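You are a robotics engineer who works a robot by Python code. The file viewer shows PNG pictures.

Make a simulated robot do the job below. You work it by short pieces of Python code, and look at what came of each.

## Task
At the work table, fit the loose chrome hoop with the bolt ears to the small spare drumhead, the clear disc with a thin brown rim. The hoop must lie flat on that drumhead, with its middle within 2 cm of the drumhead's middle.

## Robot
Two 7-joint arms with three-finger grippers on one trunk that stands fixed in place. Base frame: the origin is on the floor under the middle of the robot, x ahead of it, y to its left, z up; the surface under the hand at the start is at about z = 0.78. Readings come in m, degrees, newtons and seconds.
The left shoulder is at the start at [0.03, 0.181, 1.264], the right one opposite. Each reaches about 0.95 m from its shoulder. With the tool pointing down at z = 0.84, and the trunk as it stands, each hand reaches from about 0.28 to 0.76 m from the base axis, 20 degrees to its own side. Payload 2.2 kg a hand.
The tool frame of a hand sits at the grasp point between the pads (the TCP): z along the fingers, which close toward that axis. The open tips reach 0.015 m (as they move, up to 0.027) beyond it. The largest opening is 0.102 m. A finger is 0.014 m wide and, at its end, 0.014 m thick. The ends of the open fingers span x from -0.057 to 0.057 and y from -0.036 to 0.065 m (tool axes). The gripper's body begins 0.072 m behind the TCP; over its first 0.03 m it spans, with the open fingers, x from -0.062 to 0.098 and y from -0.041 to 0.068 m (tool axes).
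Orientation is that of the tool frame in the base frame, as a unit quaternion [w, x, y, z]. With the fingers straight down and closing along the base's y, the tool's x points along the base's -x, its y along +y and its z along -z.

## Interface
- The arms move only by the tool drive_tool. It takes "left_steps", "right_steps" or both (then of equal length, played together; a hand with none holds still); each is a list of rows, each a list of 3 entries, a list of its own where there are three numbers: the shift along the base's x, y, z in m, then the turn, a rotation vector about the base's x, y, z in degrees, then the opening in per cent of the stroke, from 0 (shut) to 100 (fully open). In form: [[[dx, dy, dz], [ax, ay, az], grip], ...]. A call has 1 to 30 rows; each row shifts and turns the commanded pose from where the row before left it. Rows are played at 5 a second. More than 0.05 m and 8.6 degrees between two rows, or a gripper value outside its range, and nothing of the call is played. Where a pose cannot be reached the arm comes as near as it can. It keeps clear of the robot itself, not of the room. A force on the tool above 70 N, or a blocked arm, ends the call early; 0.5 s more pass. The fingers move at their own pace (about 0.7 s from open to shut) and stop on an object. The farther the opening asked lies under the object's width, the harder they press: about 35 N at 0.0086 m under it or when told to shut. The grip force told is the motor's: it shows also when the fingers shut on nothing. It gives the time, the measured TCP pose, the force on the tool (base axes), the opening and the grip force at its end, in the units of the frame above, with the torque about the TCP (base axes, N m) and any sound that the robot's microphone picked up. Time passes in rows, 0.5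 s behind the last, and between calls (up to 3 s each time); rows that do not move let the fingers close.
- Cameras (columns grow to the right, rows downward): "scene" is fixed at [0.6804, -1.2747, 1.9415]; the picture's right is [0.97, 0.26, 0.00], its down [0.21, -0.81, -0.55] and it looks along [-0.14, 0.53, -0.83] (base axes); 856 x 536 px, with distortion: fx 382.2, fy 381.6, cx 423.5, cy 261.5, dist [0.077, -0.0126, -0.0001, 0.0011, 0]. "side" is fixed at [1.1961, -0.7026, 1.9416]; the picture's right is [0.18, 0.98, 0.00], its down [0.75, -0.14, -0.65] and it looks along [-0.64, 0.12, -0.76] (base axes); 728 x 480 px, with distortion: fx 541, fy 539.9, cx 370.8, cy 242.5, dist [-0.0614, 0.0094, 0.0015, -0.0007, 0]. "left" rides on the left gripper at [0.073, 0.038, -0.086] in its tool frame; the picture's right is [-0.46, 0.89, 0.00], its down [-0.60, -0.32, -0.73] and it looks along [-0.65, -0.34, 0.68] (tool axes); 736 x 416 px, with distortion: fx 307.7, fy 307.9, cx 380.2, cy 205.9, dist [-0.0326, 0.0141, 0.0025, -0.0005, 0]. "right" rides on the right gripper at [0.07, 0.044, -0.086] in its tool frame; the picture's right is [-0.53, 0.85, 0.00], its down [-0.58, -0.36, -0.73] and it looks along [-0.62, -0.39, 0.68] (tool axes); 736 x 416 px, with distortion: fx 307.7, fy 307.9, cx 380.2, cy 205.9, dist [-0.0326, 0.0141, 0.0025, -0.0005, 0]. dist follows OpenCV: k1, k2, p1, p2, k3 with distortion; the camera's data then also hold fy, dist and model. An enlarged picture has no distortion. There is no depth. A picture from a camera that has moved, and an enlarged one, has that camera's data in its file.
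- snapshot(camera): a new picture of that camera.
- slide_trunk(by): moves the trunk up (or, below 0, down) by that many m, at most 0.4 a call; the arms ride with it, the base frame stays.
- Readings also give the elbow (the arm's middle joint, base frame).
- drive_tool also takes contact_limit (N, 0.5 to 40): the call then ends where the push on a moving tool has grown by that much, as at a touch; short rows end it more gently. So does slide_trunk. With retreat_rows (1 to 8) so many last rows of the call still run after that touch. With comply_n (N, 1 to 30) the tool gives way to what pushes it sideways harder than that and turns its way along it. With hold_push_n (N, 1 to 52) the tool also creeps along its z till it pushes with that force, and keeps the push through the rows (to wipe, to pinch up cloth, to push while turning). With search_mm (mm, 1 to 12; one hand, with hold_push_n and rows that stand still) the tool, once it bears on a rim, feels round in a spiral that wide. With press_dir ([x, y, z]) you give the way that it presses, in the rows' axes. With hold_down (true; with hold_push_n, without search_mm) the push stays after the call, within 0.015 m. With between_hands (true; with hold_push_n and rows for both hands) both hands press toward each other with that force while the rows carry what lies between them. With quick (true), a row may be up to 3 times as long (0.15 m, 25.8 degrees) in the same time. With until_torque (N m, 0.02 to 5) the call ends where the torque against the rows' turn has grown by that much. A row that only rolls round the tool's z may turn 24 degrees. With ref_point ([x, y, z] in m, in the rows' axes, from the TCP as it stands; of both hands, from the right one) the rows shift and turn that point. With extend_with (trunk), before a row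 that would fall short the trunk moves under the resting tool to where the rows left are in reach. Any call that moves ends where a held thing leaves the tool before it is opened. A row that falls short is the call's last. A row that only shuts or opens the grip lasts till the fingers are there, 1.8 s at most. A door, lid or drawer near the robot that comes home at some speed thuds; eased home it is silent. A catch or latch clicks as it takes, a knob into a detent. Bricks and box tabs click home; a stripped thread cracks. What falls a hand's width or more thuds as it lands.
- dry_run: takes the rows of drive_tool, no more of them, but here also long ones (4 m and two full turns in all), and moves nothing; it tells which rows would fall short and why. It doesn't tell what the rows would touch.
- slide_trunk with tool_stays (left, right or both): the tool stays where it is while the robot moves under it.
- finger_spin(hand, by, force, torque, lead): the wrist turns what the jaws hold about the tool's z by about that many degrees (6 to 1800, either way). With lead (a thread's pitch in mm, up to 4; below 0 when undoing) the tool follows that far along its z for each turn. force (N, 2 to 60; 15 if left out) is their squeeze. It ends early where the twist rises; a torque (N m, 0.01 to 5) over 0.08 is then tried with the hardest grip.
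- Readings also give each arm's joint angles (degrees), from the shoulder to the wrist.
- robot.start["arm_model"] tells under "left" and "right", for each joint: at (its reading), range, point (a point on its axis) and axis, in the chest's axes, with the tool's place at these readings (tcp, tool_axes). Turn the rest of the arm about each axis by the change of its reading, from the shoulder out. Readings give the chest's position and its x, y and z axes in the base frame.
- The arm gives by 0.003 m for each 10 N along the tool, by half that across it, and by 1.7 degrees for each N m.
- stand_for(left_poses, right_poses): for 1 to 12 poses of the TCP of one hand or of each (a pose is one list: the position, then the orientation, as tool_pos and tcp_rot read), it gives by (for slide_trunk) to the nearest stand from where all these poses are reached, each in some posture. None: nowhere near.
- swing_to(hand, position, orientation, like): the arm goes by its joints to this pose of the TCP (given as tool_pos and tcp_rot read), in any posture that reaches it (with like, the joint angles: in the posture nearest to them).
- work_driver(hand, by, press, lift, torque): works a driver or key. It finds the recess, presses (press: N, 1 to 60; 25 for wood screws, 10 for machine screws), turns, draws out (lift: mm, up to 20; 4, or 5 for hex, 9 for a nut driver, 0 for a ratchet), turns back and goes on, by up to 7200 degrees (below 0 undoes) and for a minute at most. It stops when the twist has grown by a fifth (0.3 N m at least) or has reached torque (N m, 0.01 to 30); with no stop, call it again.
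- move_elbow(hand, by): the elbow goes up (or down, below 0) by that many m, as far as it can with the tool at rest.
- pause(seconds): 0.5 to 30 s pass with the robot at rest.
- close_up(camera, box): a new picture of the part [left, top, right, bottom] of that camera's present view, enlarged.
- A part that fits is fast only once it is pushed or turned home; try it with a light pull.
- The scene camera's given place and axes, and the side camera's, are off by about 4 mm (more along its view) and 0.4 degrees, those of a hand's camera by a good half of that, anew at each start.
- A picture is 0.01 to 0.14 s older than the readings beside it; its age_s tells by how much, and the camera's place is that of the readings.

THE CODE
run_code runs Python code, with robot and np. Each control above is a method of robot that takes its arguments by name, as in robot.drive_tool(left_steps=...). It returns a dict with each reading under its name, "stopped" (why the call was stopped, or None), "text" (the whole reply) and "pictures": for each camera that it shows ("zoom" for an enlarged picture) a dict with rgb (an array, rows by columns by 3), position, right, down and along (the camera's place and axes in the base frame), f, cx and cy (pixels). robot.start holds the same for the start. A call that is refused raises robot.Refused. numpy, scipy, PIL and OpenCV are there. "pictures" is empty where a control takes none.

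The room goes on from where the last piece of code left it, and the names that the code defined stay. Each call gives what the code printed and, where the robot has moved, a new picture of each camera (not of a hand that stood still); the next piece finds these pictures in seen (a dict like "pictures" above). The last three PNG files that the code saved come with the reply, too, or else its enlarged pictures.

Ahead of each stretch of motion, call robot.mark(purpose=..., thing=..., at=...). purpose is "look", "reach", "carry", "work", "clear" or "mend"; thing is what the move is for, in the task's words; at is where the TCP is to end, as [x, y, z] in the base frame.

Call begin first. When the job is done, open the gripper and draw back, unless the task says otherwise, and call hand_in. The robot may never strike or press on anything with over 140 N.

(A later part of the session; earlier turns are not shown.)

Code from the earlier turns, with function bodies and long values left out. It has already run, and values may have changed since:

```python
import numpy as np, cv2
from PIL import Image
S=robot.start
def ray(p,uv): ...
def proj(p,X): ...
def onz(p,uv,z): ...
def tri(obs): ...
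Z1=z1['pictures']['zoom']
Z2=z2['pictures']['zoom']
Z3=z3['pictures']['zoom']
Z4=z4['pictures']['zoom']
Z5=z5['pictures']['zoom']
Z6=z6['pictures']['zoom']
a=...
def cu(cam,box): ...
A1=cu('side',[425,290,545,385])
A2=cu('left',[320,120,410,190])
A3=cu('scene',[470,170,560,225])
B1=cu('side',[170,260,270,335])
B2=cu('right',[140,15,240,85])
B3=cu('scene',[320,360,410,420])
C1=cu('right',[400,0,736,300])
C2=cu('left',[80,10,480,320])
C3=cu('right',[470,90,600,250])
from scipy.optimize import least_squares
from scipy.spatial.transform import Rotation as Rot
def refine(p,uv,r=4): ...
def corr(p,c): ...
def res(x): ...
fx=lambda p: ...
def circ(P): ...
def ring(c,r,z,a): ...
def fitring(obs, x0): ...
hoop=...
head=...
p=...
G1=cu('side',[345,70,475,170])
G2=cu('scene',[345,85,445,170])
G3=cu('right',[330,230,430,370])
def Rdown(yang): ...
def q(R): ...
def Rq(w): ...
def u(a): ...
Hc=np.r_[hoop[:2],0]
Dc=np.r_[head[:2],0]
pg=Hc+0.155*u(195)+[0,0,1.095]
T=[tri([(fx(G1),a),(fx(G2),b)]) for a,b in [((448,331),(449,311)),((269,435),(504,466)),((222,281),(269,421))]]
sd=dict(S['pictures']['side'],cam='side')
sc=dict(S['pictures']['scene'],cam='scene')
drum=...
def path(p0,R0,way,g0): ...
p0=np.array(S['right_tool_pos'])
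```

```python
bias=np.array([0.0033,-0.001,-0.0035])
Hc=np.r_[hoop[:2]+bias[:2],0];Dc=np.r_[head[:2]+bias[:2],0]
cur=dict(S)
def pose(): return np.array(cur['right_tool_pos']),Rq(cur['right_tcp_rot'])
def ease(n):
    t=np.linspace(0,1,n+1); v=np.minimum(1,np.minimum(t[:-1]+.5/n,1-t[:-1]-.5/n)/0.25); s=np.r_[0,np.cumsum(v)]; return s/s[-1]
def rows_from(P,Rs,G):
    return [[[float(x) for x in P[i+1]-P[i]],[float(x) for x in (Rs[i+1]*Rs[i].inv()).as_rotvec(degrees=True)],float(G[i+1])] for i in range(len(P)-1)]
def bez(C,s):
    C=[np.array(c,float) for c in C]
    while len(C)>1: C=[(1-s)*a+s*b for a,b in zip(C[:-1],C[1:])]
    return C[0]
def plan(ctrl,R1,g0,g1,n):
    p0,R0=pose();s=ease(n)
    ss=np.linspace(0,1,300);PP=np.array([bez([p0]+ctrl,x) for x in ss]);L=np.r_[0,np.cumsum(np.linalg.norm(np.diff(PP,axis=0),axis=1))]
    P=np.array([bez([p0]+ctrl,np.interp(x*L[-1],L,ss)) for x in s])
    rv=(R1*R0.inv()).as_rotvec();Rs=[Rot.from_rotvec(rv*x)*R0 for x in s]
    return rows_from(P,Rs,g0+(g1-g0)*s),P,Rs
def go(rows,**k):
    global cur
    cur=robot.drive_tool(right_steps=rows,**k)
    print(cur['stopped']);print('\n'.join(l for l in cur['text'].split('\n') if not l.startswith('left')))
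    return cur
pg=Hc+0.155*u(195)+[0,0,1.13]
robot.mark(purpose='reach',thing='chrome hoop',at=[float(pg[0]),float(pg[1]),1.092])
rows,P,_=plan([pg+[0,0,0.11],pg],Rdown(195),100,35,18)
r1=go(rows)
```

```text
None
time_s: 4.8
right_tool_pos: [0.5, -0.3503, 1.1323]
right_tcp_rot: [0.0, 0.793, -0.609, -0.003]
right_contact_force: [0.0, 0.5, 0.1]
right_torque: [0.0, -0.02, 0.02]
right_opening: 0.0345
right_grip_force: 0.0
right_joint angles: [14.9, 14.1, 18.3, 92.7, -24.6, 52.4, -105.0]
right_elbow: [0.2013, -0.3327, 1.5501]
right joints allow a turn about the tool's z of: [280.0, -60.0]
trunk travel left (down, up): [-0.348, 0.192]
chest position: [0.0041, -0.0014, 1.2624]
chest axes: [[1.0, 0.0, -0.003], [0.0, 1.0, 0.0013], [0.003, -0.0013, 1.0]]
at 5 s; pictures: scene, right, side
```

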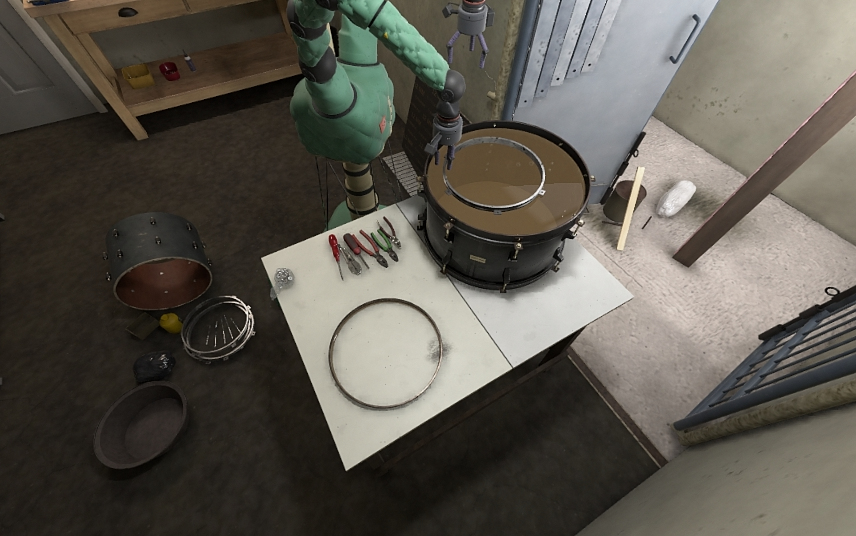

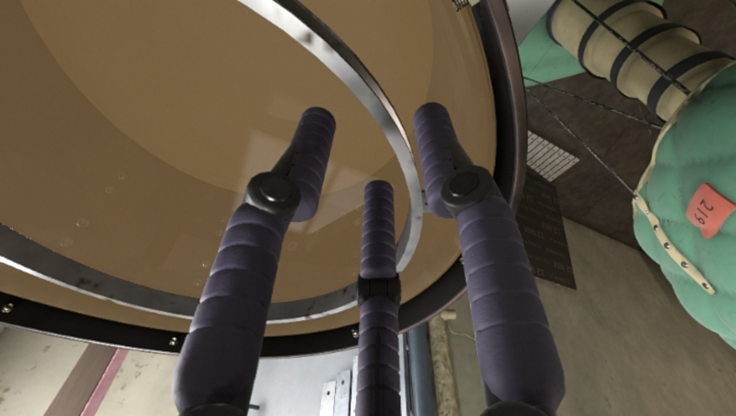

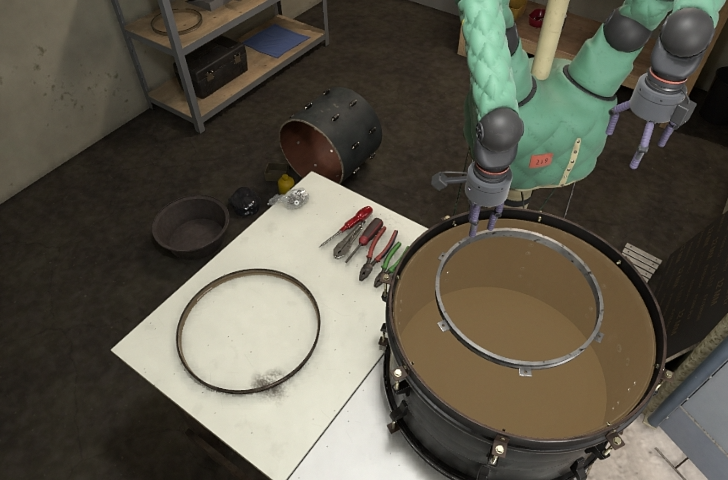

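```python
H1=cu('side',[430,190,550,270]);H2=cu('scene',[410,125,500,190]);H1['cam']='side';H2['cam']='scene'
pr=r1['pictures']['right'];print(pr['position'])
p,R=pose();print(R.inv().apply(pr['position']-p))
im=cv2.resize(pr['rgb'],None,fx=2,fy=2,interpolation=cv2.INTER_CUBIC)
a=np.radians(np.arange(60,260,2.))
for r_,z,col in[(hoop[3],1.0835,(255,0,0)),(hoop[4],1.0835,(255,0,0)),(hoop[4],1.0635,(0,255,0))]:
    for x,y in proj(pr,ring(Hc,r_,z,a)):
        if abs(x)<2000 and abs(y)<2000: cv2.circle(im,(int(2*x+.5),int(2*y+.5)),2,col,-1)
Image.fromarray(H1['rgb']).save('h1.png');Image.fromarray(H2['rgb']).save('h2.png');Image.fromarray(im).save('ov.png')
```

```text
Traceback (most recent call last):
  File "code12", line 3, in <module>
    pr=r1['pictures']['right'];print(pr['position'])
       ~~~~~~~~~~~~~~^^^^^^^^^
KeyError: 'right'
at 5 s; pictures: 037_zoom.png, 038_zoom.png
```

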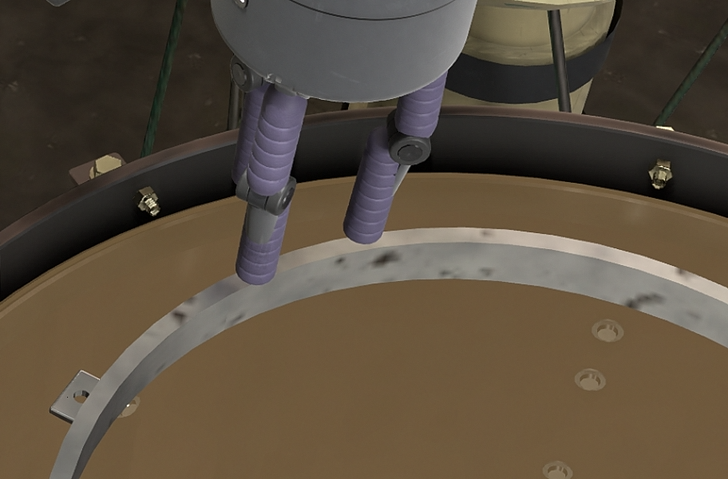

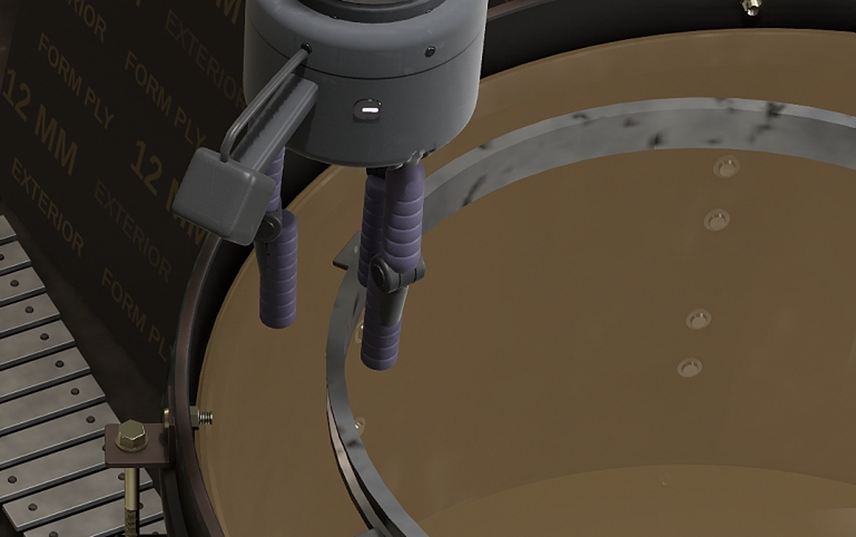

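```python
def snap(c):
    p=robot.snapshot(camera=c)['pictures'][c];p['cam']=c;return p
pr=snap('right')
p,R=pose();print(R.inv().apply(pr['position']-p))
t=tri([(fx(H1),(255,273)),(fx(H2),(379,361))]);print(t,t[0]+bias,R.inv().apply(t[0]+bias-p))
print('outer finger r',np.linalg.norm(onz(fx(H2),(277,319),t[0][2])[0,:2]-hoop[:2]),'inner',np.linalg.norm(t[0][:2]-hoop[:2]),np.linalg.norm(onz(fx(H1),(363,232),t[0][2])[0,:2]-hoop[:2]))
im=cv2.resize(pr['rgb'],None,fx=2,fy=2,interpolation=cv2.INTER_CUBIC)
a=np.radians(np.arange(60,260,2.))
def dots(im,pic,P,col,k=2):
    ok=(P-pic['position'])@pic['along']>0.02
    for x,y in proj(pic,P[ok]):
        if abs(x)<2000 and abs(y)<2000: cv2.circle(im,(int(k*x+(k-1)/2+.5),int(k*y+(k-1)/2+.5)),1 if k==1 else 2,col,-1)
pr2=dict(pr,position=pr['position']+[0,0,-0.002])
for r_,z,col in[(hoop[3],1.0835,(255,0,0)),(hoop[4],1.0835,(255,0,0)),(hoop[4],1.0635,(0,255,0))]:
    dots(im,pr2,ring(Hc,r_,z,a),col)
for fa in (90,210,330):
    dots(im,pr2,p+R.apply(ring(u(fa)*(0.0345/2+0.007),0.007,0.027,np.radians(np.arange(0,360,20.)))),(255,255,0))
Image.fromarray(im).save('ov.png')
```

```text
[ 0.0686  0.0445 -0.0857]
(array([ 0.514 , -0.3666,  1.1083]), [0.0002, 0.0002]) [ 0.5173 -0.3676  1.1048] [ 0.0213 -0.0123  0.0274]
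outer finger r 0.1820222463948287 inner 0.14521045928667126 0.1463072797838585
at 5 s; pictures: ov.png
```

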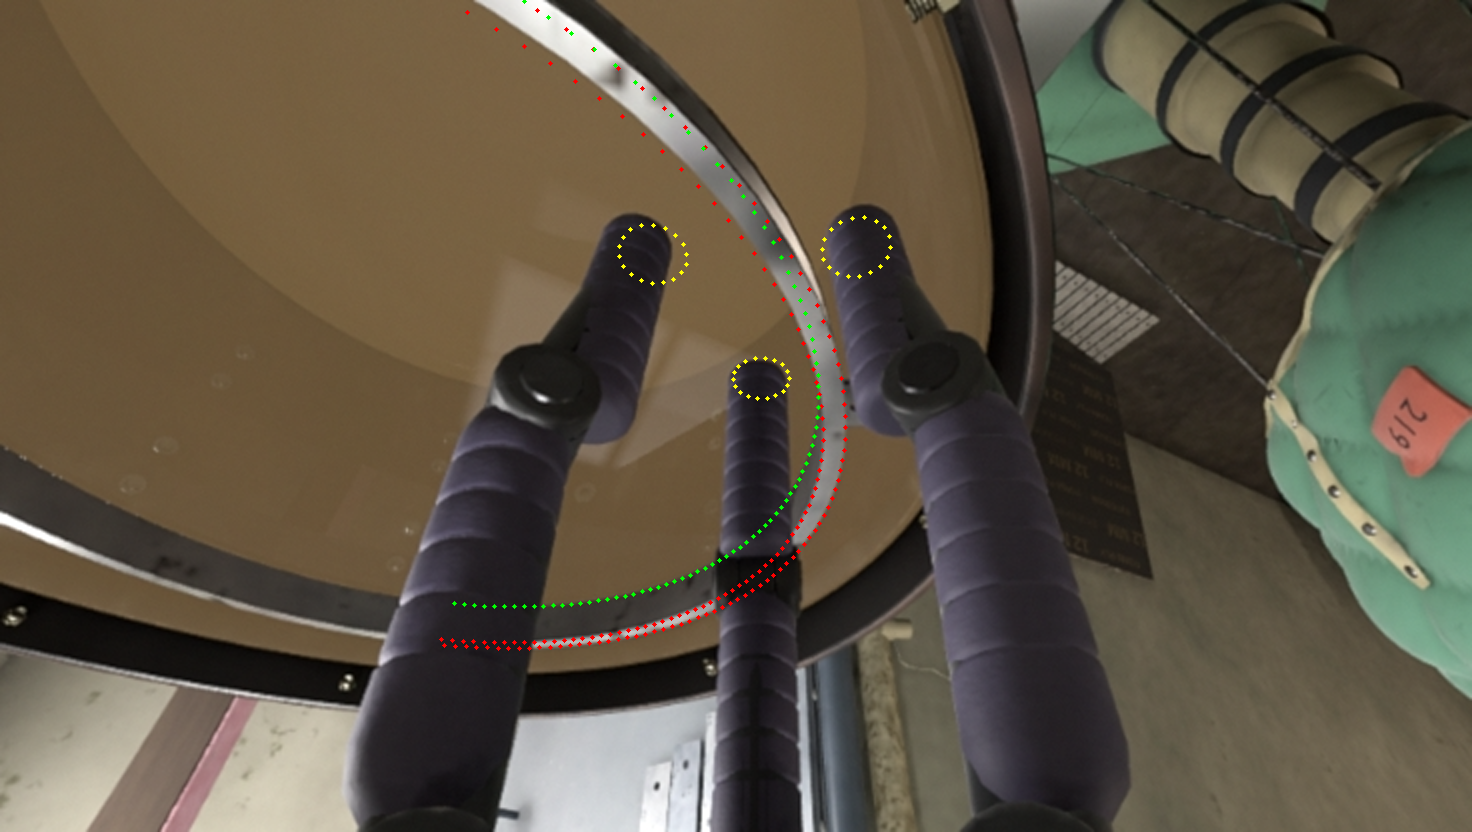

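```python
d=-0.002*u(195)
robot.mark(purpose='reach',thing='chrome hoop',at=[0.502,-0.350,1.091])
rows=[[[d[0]/2,d[1]/2,-0.008],[0,0,0],33],[[d[0]/2,d[1]/2,-0.012],[0,0,0],30],[[0,0,-0.012],[0,0,0],30],[[0,0,-0.004],[0,0,0],30],[[0,0,-0.002],[0,0,0],30],[[0,0,-0.002],[0,0,0],30],[[0,0,-0.001],[0,0,0],30]]
r2=go(rows,contact_limit=3)
H2=cu('scene',[410,135,490,195]);H2['cam']='scene'
H1=cu('side',[440,205,540,275]);H1['cam']='side'
```

```text
None
time_s: 7.3
right_tool_pos: [0.5009, -0.3502, 1.0909]
right_tcp_rot: [-0.002, 0.792, -0.61, -0.003]
right_contact_force: [0.1, 0.3, 0.4]
right_torque: [0.0, -0.03, 0.02]
right_opening: 0.0283
right_grip_force: 0.1
right_joint angles: [16.4, 16.8, 20.4, 92.5, -26.0, 47.5, -104.0]
right_elbow: [0.2211, -0.3386, 1.5313]
right joints allow a turn about the tool's z of: [280.0, -70.0]
trunk travel left (down, up): [-0.348, 0.192]
chest position: [0.0043, -0.0015, 1.2623]
chest axes: [[1.0, 0.0, -0.0031], [0.0, 1.0, 0.0013], [0.0031, -0.0013, 1.0]]
at 7 s; pictures: scene, right, side, 041_zoom.png, 042_zoom.png
```

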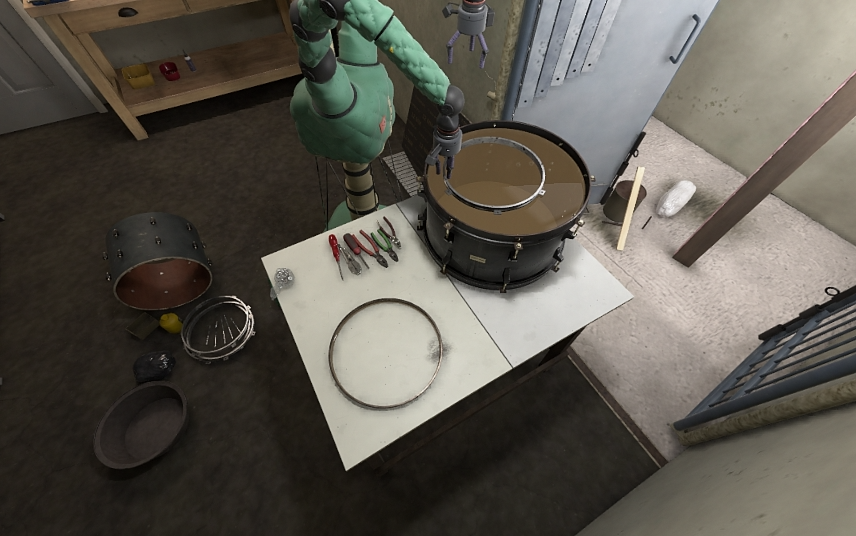

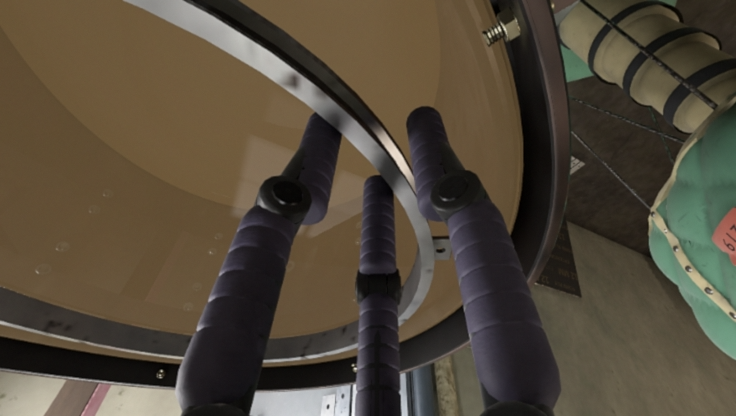

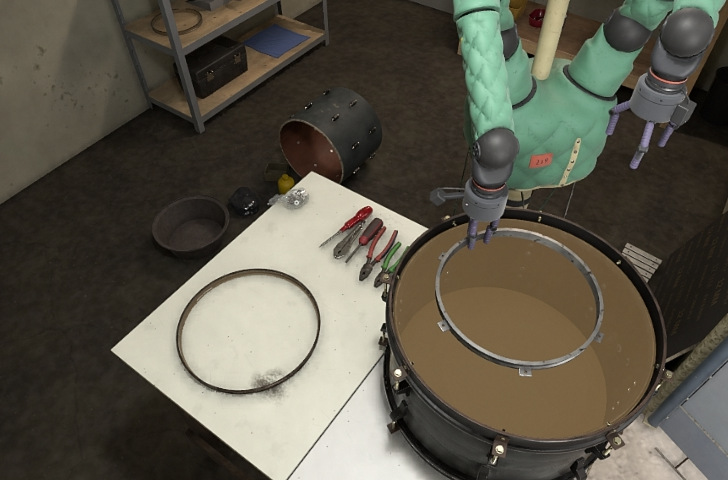

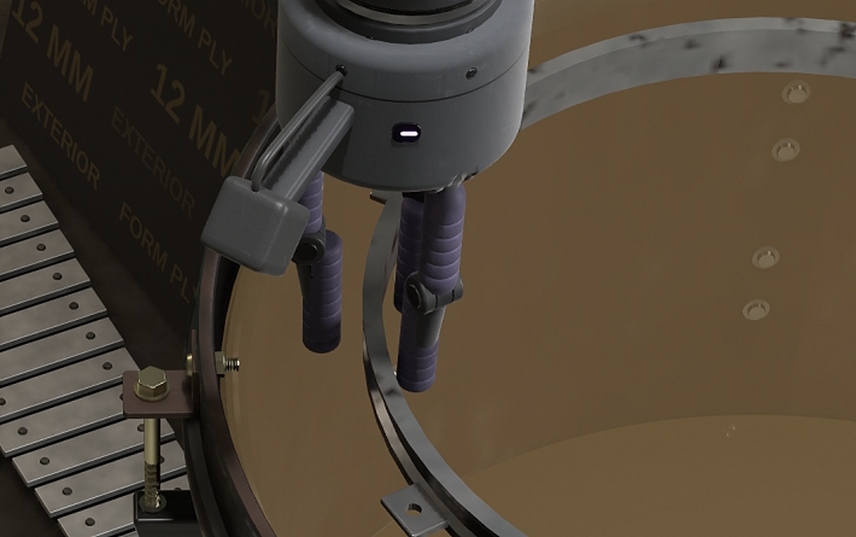

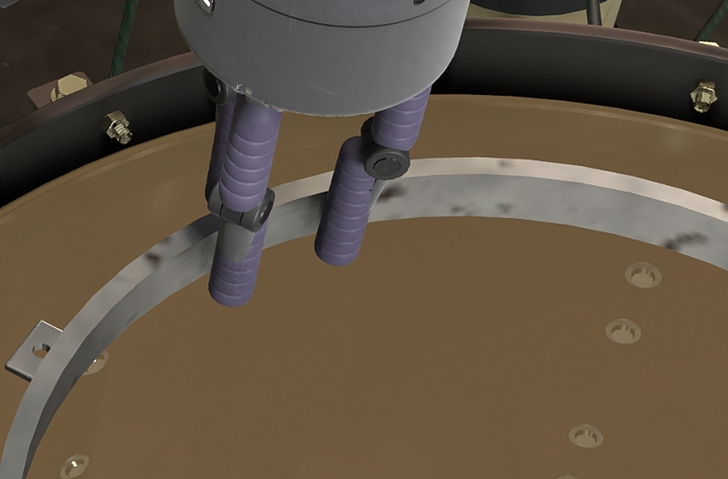

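```python
print(tri([(fx(H1),(231,292)),(fx(H2),(415,382))]))
d=-0.001*u(195)
r3=go([[[d[0],d[1],-0.0007],[0,0,0],20],[[0,0,0],[0,0,0],0],[[0,0,0],[0,0,0],0],[[0,0,0],[0,0,0],0]])
grip_pic=snap('right');grip_pose=pose()
if 0.008<cur['right_opening']<0.02:
    robot.mark(purpose='carry',thing='chrome hoop',at=[0.502,-0.350,1.14])
    r4=go([[[0,0,z],[0,0,0],0] for z in (0.003,0.006,0.009,0.011,0.011,0.007,0.003)])
```

```text
(array([ 0.5139, -0.3635,  1.0683]), [0.0004, 0.0004])
None
time_s: 8.4
right_tool_pos: [0.5025, -0.35, 1.0906]
right_tcp_rot: [-0.001, 0.791, -0.612, -0.005]
right_contact_force: [-1.0, -1.4, 0.6]
right_mean force: [-0.05, -0.47, -0.02]
right_torque: [-0.08, 0.02, -0.19]
right_opening: 0.0082
right_grip_force: 35.1
right_joint angles: [16.3, 17.0, 20.4, 92.3, -26.1, 47.6, -103.5]
right_elbow: [0.2213, -0.338, 1.5307]
right joints allow a turn about the tool's z of: [280.0, -70.0]
trunk travel left (down, up): [-0.348, 0.192]
chest position: [0.0043, -0.0017, 1.2623]
chest axes: [[1.0, 0.0, -0.0031], [0.0, 1.0, 0.0015], [0.0031, -0.0015, 1.0]]
None
time_s: 10.3
right_tool_pos: [0.5025, -0.3494, 1.1411]
right_tcp_rot: [0.0, 0.793, -0.609, -0.004]
right_contact_force: [0.4, 0.4, -3.4]
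right_torque: [-0.22, 0.59, -0.01]
right_opening: 0.0082
right_grip_force: 34.7
right_joint angles: [14.3, 14.0, 17.8, 92.0, -24.2, 53.8, -105.2]
right_elbow: [0.2002, -0.3324, 1.5492]
right joints allow a turn about the tool's z of: [280.0, -60.0]
trunk travel left (down, up): [-0.348, 0.192]
chest position: [0.0046, -0.0016, 1.2623]
chest axes: [[1.0, 0.0, -0.0033], [0.0, 1.0, 0.0015], [0.0033, -0.0015, 1.0]]
at 10 s; pictures: scene, right, side
```

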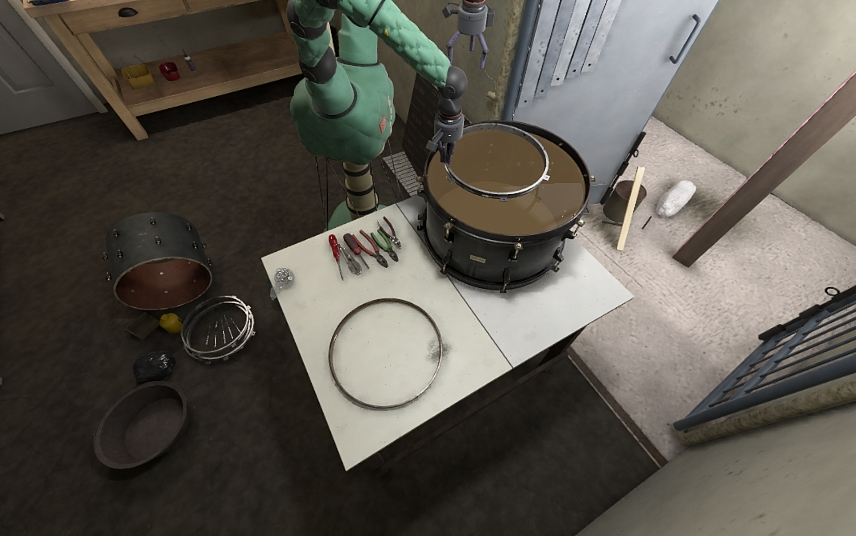

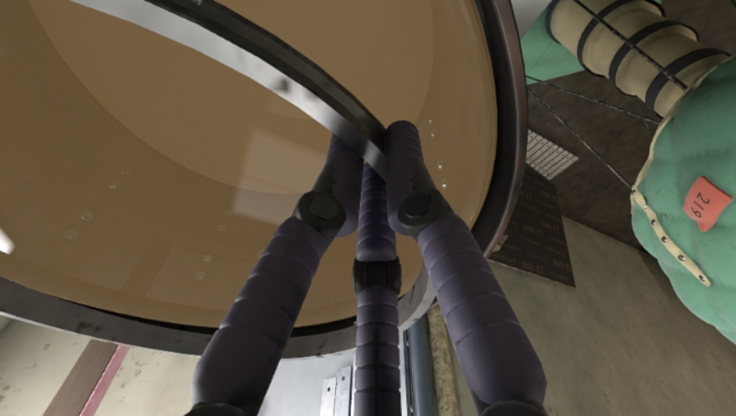

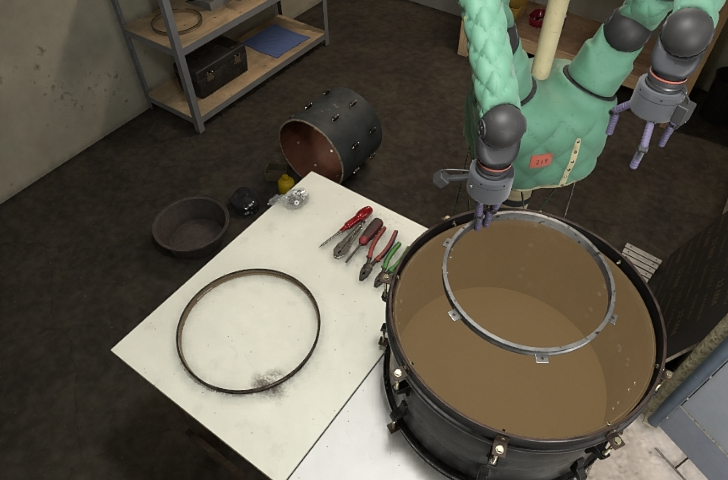

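```python
def cu(cam,box):
    p=robot.close_up(camera=cam,box=box)['pictures']['zoom'];p['cam']=cam;return p
I1=cu('side',[430,200,630,370]);I2=cu('scene',[430,115,565,210])
```

```text
at 10 s; pictures: 048_zoom.png, 049_zoom.png
```

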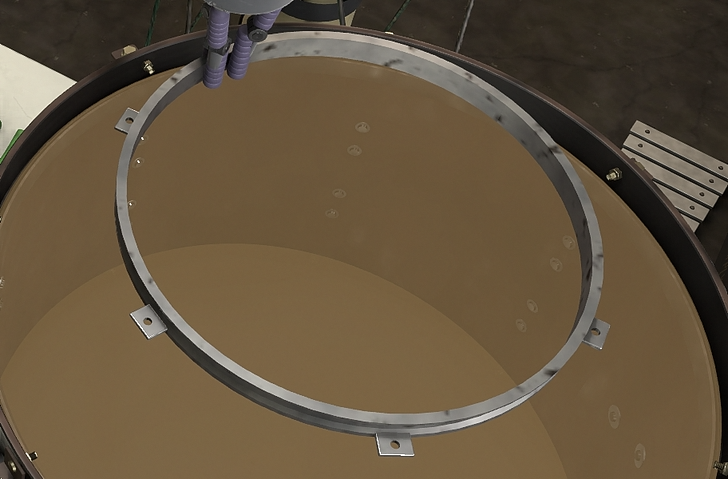

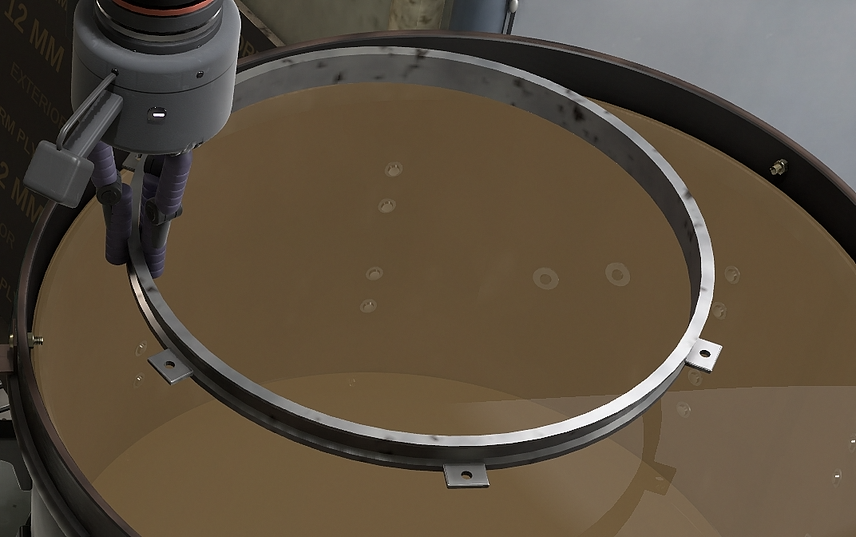

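```python
EA=np.array([-135.2+60*i for i in range(6)]);EM=np.array([0.1679*u(a) for a in EA])
def fithoop(obs,x0):
    def f(x):
        P=Rot.from_rotvec([x[3],x[4],0]).apply(Rot.from_rotvec([0,0,x[5]]).apply(EM))+x[:3]
        return np.concatenate([proj(fx(p),P[k])[0]-uv for p,k,uv in obs])
    s=least_squares(f,x0,x_scale=0.01);print(s.x[:3],np.degrees(s.x[3:]),np.round(s.fun,1));return s.x
h0=fithoop([(Z1,0,(167,129)),(Z1,1,(168,301)),(Z1,2,(374,418)),(Z1,3,(562,331)),(Z3,0,(191,365)),(Z3,1,(444,471)),(Z3,2,(668,369))],[.65,-.31,1.07,0,0,0])
h1=fithoop([(I1,0,(129,120.5)),(I1,1,(147.5,321)),(I1,2,(395,445)),(I1,3,(595.5,332)),(I2,0,(170,365)),(I2,1,(466.5,475)),(I2,2,(705,353.5))],[.65,-.31,1.12,0,0,0])
p,R=pose();off=R.inv().apply(h1[:3]+bias-p);nrm=R.inv().apply(Rot.from_rotvec([h1[3],h1[4],0]).apply([0,0,1]));print(off,nrm)
```

```text
[ 0.6476 -0.3093  1.0713] [0.1714 0.1371 0.0621] [ 1.6  0.   0.7  0.  -0.2 -0.4 -2.  -1.   0.8  0.  -0.2  0.4  0.6  0. ]
[ 0.6457 -0.3002  1.118 ] [-0.1933  1.5091  3.8658] [ 0.7  0.5  0.1  0.5 -0.5 -0.6 -0.5 -0.3  0.2 -0.2  0.1 -0.2  0.   0.1]
[-0.0086 -0.1541  0.0259] [-0.0028 -0.0214 -0.9998]
at 10 s; pictures: none, as the robot has not moved
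```

```python
R1=Rdown(122);n1=R1.apply(nrm);ax=np.cross(n1,[0,0,1]);R1=Rot.from_rotvec(ax)*R1
tgt=Dc+[0,0,0.825]-R1.apply(off);print(tgt)
p0,R0=pose()
n=30
rows,P,Rs=plan([p0+[-0.03,-0.10,0.07],np.r_[tgt[:2]+[0.0,0.0],1.27],np.r_[tgt[:2],1.15],tgt],R1,0,0,n)
s=ease(n);w=np.clip(s/0.75,0,1);w=np.sin(w*np.pi/2)
rv=(R1*R0.inv()).as_rotvec();Rs=[Rot.from_rotvec(rv*x)*R0 for x in w]
rows=rows_from(P,Rs,np.zeros(n+1))
for Pi,Ri,rw in zip(P[1:],Rs[1:],rows):
    c=Pi+Ri.apply(off);print(np.round(Pi,3),'gap',round(np.linalg.norm(c[:2]-drum[:2])-0.29-0.18,3),'over',round(c[2]-0.008-1.09,3),round(np.linalg.norm(rw[0]),3),round(np.linalg.norm(rw[1]),1))
print(robot.dry_run(right_steps=rows)['text'])
print(robot.dry_run(right_steps=[[list(tgt-p0),list(np.degrees(rv)),0],[[0,0,-0.04],[0,0,0],0]])['text'])
```

```text
[ 0.3622 -0.7457  0.8476]
[ 0.502 -0.351  1.142] gap -0.431 over 0.018 0.002 0.5
[ 0.5   -0.356  1.146] gap -0.431 over 0.021 0.006 1.4
[ 0.498 -0.365  1.151] gap -0.427 over 0.026 0.011 2.3
[ 0.494 -0.377  1.158] gap -0.415 over 0.033 0.015 3.2
[ 0.488 -0.394  1.165] gap -0.393 over 0.041 0.019 4.0
[ 0.481 -0.414  1.174] gap -0.361 over 0.05 0.023 4.9
[ 0.473 -0.439  1.182] gap -0.322 over 0.059 0.027 5.7
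[ 0.463 -0.467  1.191] gap -0.275 over 0.068 0.032 6.4
[ 0.453 -0.496  1.197] gap -0.228 over 0.074 0.032 6.1
[ 0.442 -0.526  1.202] gap -0.181 over 0.079 0.032 5.8
[ 0.432 -0.555  1.204] gap -0.135 over 0.082 0.032 5.5
[ 0.421 -0.585  1.204] gap -0.09 over 0.082 0.032 5.1
[ 0.41  -0.614  1.201] gap -0.046 over 0.079 0.031 4.7
[ 0.4   -0.643  1.192] gap -0.005 over 0.071 0.031 4.2
[ 0.39  -0.669  1.179] gap 0.032 over 0.058 0.031 3.7
[ 0.382 -0.692  1.159] gap 0.064 over 0.038 0.031 3.1
[ 0.375 -0.71   1.134] gap 0.09 over 0.013 0.031 2.5
[ 0.371 -0.723  1.106] gap 0.108 over -0.015 0.031 1.9
[ 0.367 -0.732  1.076] gap 0.12 over -0.045 0.031 1.3
[ 0.365 -0.738  1.045] gap 0.128 over -0.076 0.032 0.7
[ 0.364 -0.741  1.013] gap 0.132 over -0.107 0.032 0.1
[ 0.363 -0.744  0.982] gap 0.135 over -0.139 0.032 0.0
[ 0.362 -0.745  0.951] gap 0.136 over -0.17 0.032 0.0
[ 0.362 -0.745  0.923] gap 0.137 over -0.197 0.027 0.0
[ 0.362 -0.746  0.9  ] gap 0.137 over -0.22 0.023 0.0
[ 0.362 -0.746  0.881] gap 0.137 over -0.239 0.019 0.0
[ 0.362 -0.746  0.866] gap 0.137 over -0.254 0.015 0.0
[ 0.362 -0.746  0.856] gap 0.137 over -0.265 0.011 0.0
[ 0.362 -0.746  0.85 ] gap 0.137 over -0.271 0.006 0.0
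[ 0.362 -0.746  0.848] gap 0.137 over -0.273 0.002 0.0
every row is in reach
every row is in reach
at 10 s; pictures: scene, side
```

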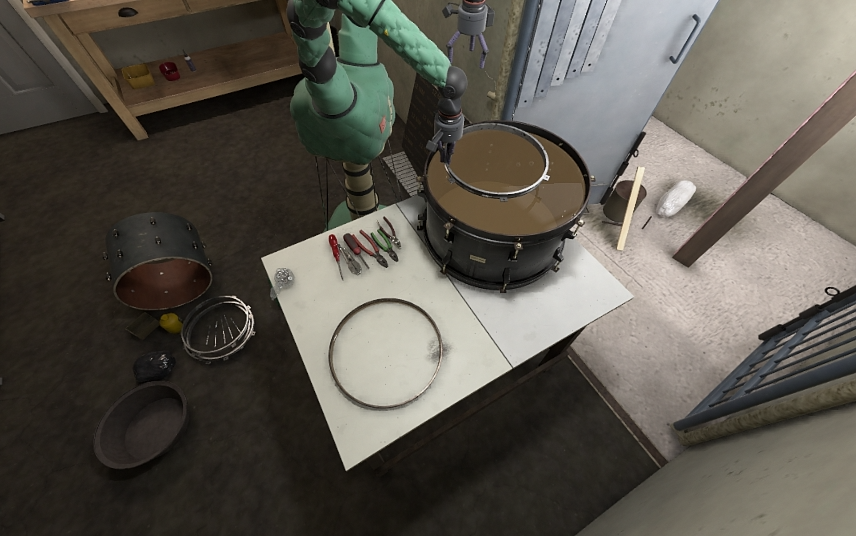

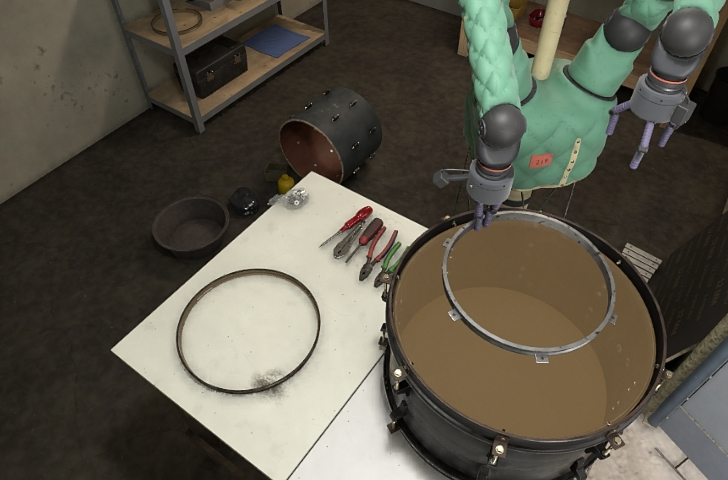

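```python
robot.mark(purpose='carry',thing='chrome hoop',at=[float(tgt[0]),float(tgt[1]),0.82])
r5=go(rows)
print(cur['left_tool_pos'])
J1=cu('side',[150,235,345,410]);J2=cu('scene',[310,275,470,420])
```

```text
None
time_s: 17.1
right_tool_pos: [0.3609, -0.7448, 0.8484]
right_tcp_rot: [0.006, -0.277, 0.961, -0.012]
right_contact_force: [-0.5, -0.6, -3.8]
right_torque: [0.51, 0.36, 0.0]
right_opening: 0.0082
right_grip_force: 34.9
right_joint angles: [61.0, 56.2, 11.5, 49.0, -13.2, 44.6, -85.5]
right_elbow: [0.195, -0.5088, 1.2923]
right joints allow a turn about the tool's z of: [260.0, -80.0]
trunk travel left (down, up): [-0.348, 0.192]
chest position: [0.0042, -0.0043, 1.2633]
chest axes: [[1.0, 0.0, -0.003], [0.0, 1.0, 0.0031], [0.003, -0.0031, 1.0]]
[0.4925, -0.0561, 1.2875]
at 17 s; pictures: scene, right, side, 054_zoom.png, 055_zoom.png
```

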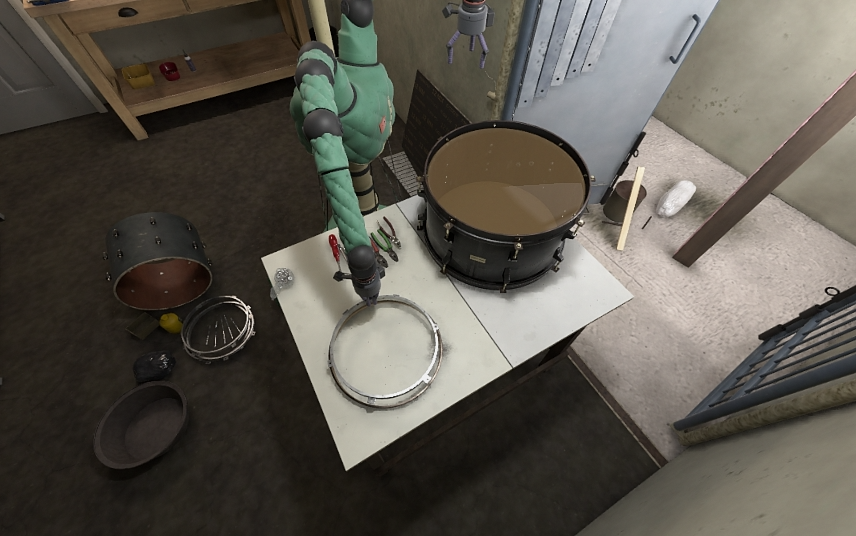

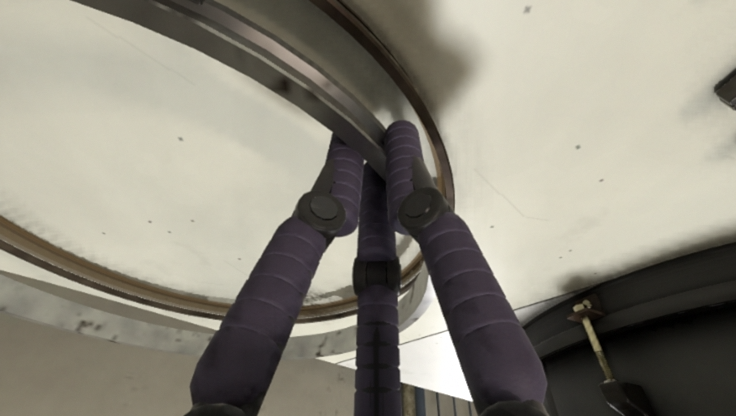

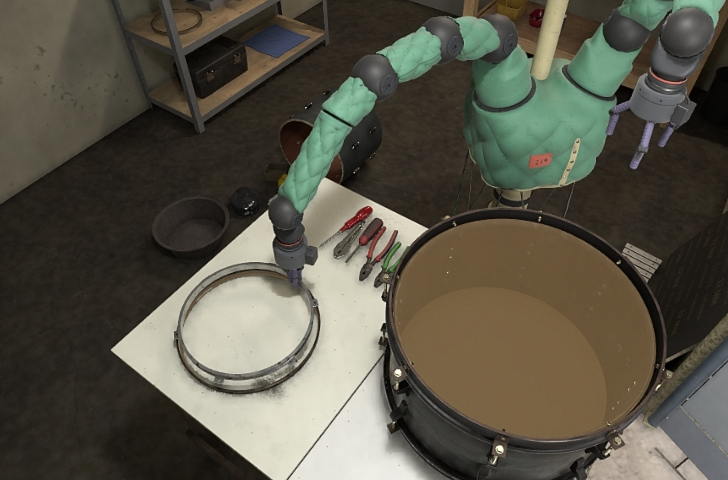

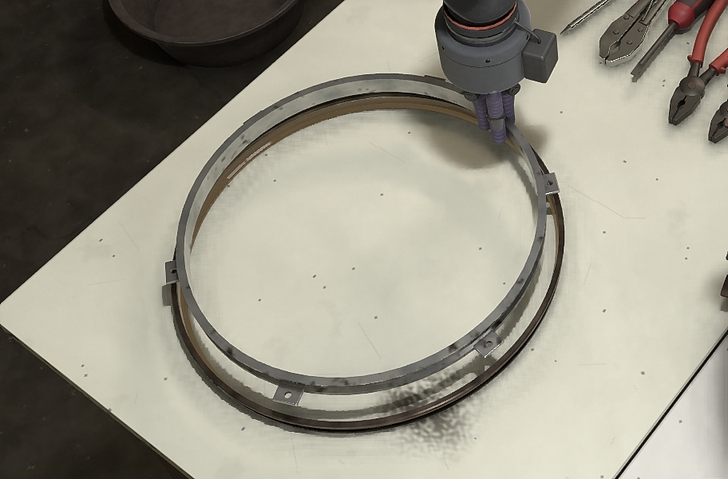

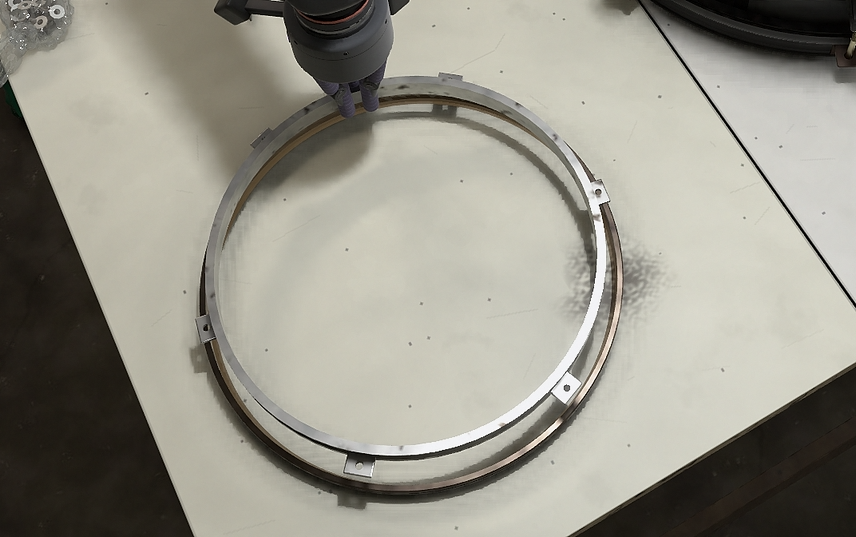

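```python
h2=fithoop([(J2,1,(206,328)),(J2,2,(359,466)),(J2,3,(566.5,388)),(J2,4,(598,192)),(J1,2,(174,272)),(J1,3,(288,395.5)),(J1,4,(487,345)),(J1,5,(549,184))],[.45,-.87,.83,0,0,-1.2])
print('offset',h2[:2]-head[:2], 'ear top above rim top',h2[2]-head[2])
print('ear outer r',np.linalg.norm(onz(fx(A1),[(536,430),(598,433),(124,166),(151,207)],h0[2])[:,:2]-h0[:2],axis=1))
K1=cu('right',[250,0,520,230]);K2=cu('right',[0,190,260,370])
pr=snap('right');pr2=dict(pr,position=pr['position']+[0,0,-0.001])
im=cv2.resize(pr['rgb'],None,fx=2,fy=2,interpolation=cv2.INTER_CUBIC)
a=np.radians(np.arange(-70,170,2.))
for r_,z,col in[(head[3],head[2]+bias[2],(255,0,0)),(head[4],head[2]+bias[2],(255,0,0)),(0.1675,0.7803,(0,255,0))]: dots(im,pr2,ring(Dc,r_,z,a),col)
for r_ in hoop[3:]: dots(im,pr2,ring(h2[:2]+bias[:2],r_,h2[2]+0.0157+bias[2],a),(0,0,255))
Image.fromarray(K1['rgb']).save('k1.png');Image.fromarray(K2['rgb']).save('k2.png');Image.fromarray(im).save('ov.png')
```

```text
[ 0.4465 -0.8704  0.8267] [  0.066    0.2284 -68.9328] [ 1.   0.   0.2 -0.1 -0.3  0.6 -0.1  0.7 -0.2 -0.3 -0.5 -0.2  1.3 -0.5  0.  -0.4]
offset [-0.0016  0.0008] ear top above rim top 0.027796421008635108
ear outer r [0.1764 0.1756 0.1758 0.1756]
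at 17 s; pictures: k1.png, k2.png, ov.png
```

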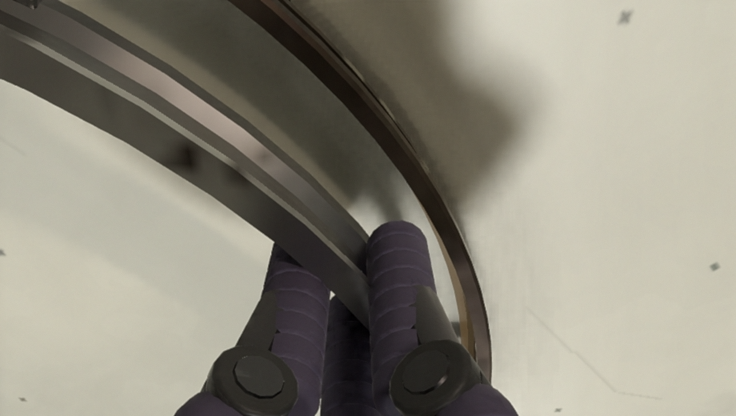

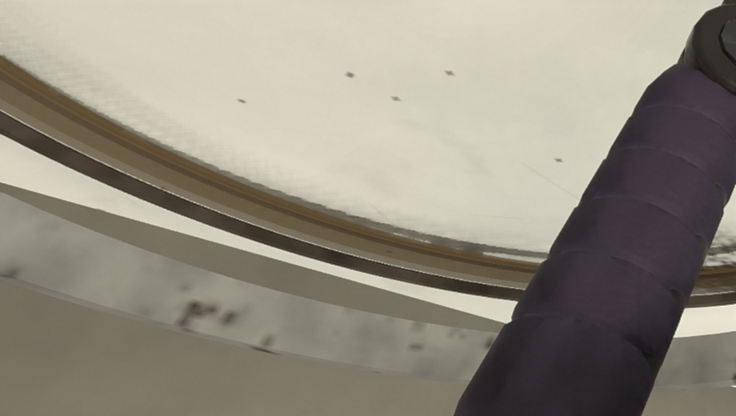

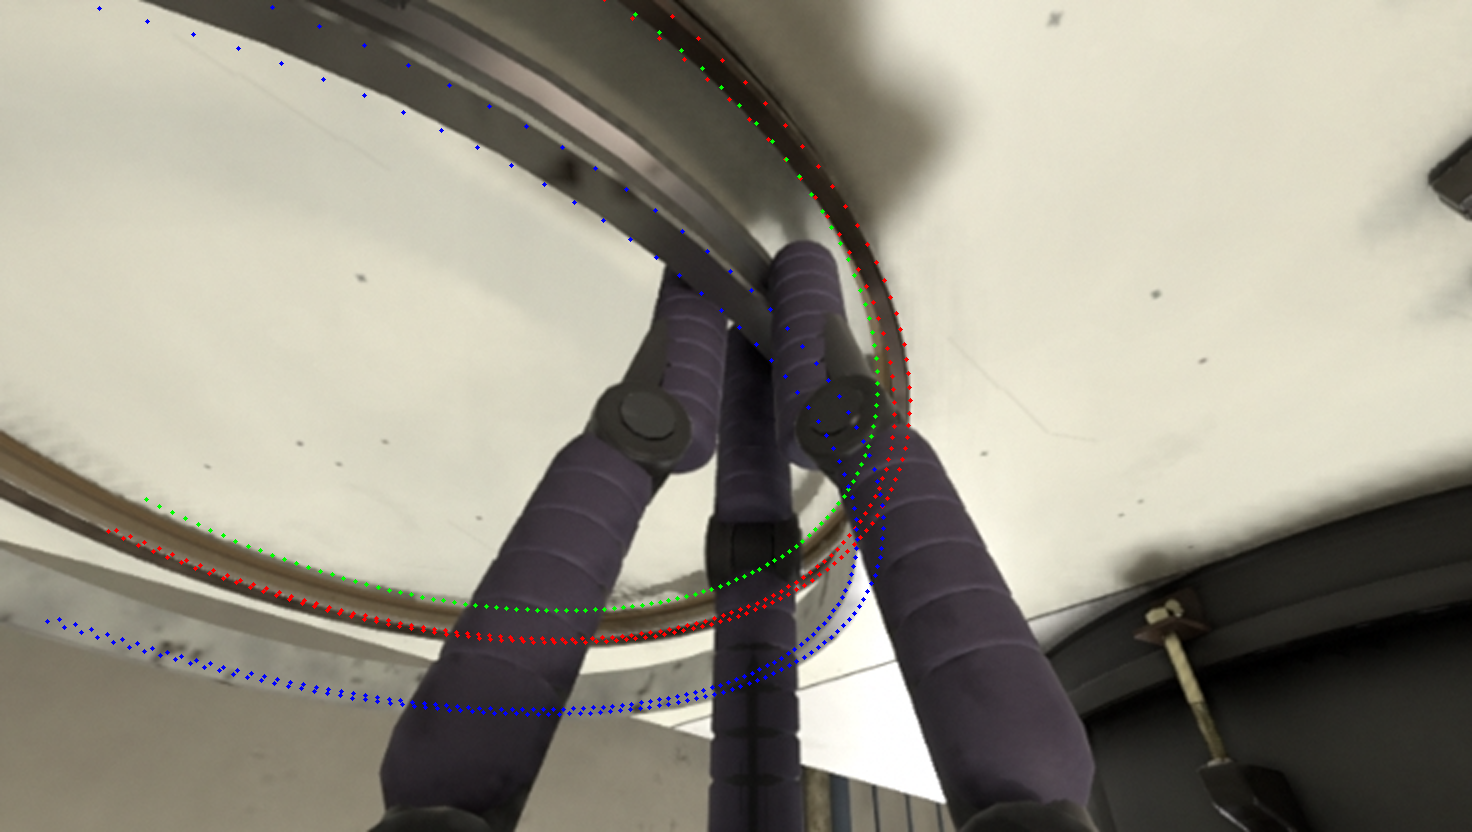

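```python
robot.mark(purpose='carry',thing='chrome hoop',at=[0.3625,-0.7456,0.823])
rows=[[[0.0008,-0.0004,-0.006],[0,0,0],0],[[0.0008,-0.0004,-0.008],[0,0,0],0],[[0,0,-0.005],[0,0,0],0],[[0,0,-0.003],[0,0,0],0]]+[[[0,0,-0.0015],[0,0,0],0]]*12
r6=go(rows,contact_limit=3)
J1=cu('side',[150,235,345,410]);J2=cu('scene',[310,275,470,420]);K1=cu('right',[250,0,520,230])
```

```text
stopped in row 8 (right hand): the force on the tool changed by as much as was asked; the commanded pose now lies on the row's line, as far along as the tool got
time_s: 19.3
right_tool_pos: [0.363, -0.7457, 0.823]
right_tcp_rot: [0.005, -0.278, 0.961, -0.011]
right_contact_force: [0.0, -0.9, -3.6]
right_torque: [0.51, 0.39, 0.02]
right_opening: 0.0082
right_grip_force: 35.1
right_joint angles: [61.2, 60.1, 10.7, 46.0, -13.0, 44.5, -85.8]
right_elbow: [0.1988, -0.5127, 1.2672]
right joints allow a turn about the tool's z of: [260.0, -80.0]
trunk travel left (down, up): [-0.348, 0.192]
chest position: [0.0042, -0.0043, 1.2633]
chest axes: [[1.0, 0.0, -0.003], [0.0, 1.0, 0.0031], [0.003, -0.0031, 1.0]]
stopped in row 8 (right hand): the force on the tool changed by as much as was asked; the commanded pose now lies on the row's line, as far along as the tool got
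at 19 s; pictures: scene, right, side, 061_zoom.png, 062_zoom.png, 063_zoom.png
```

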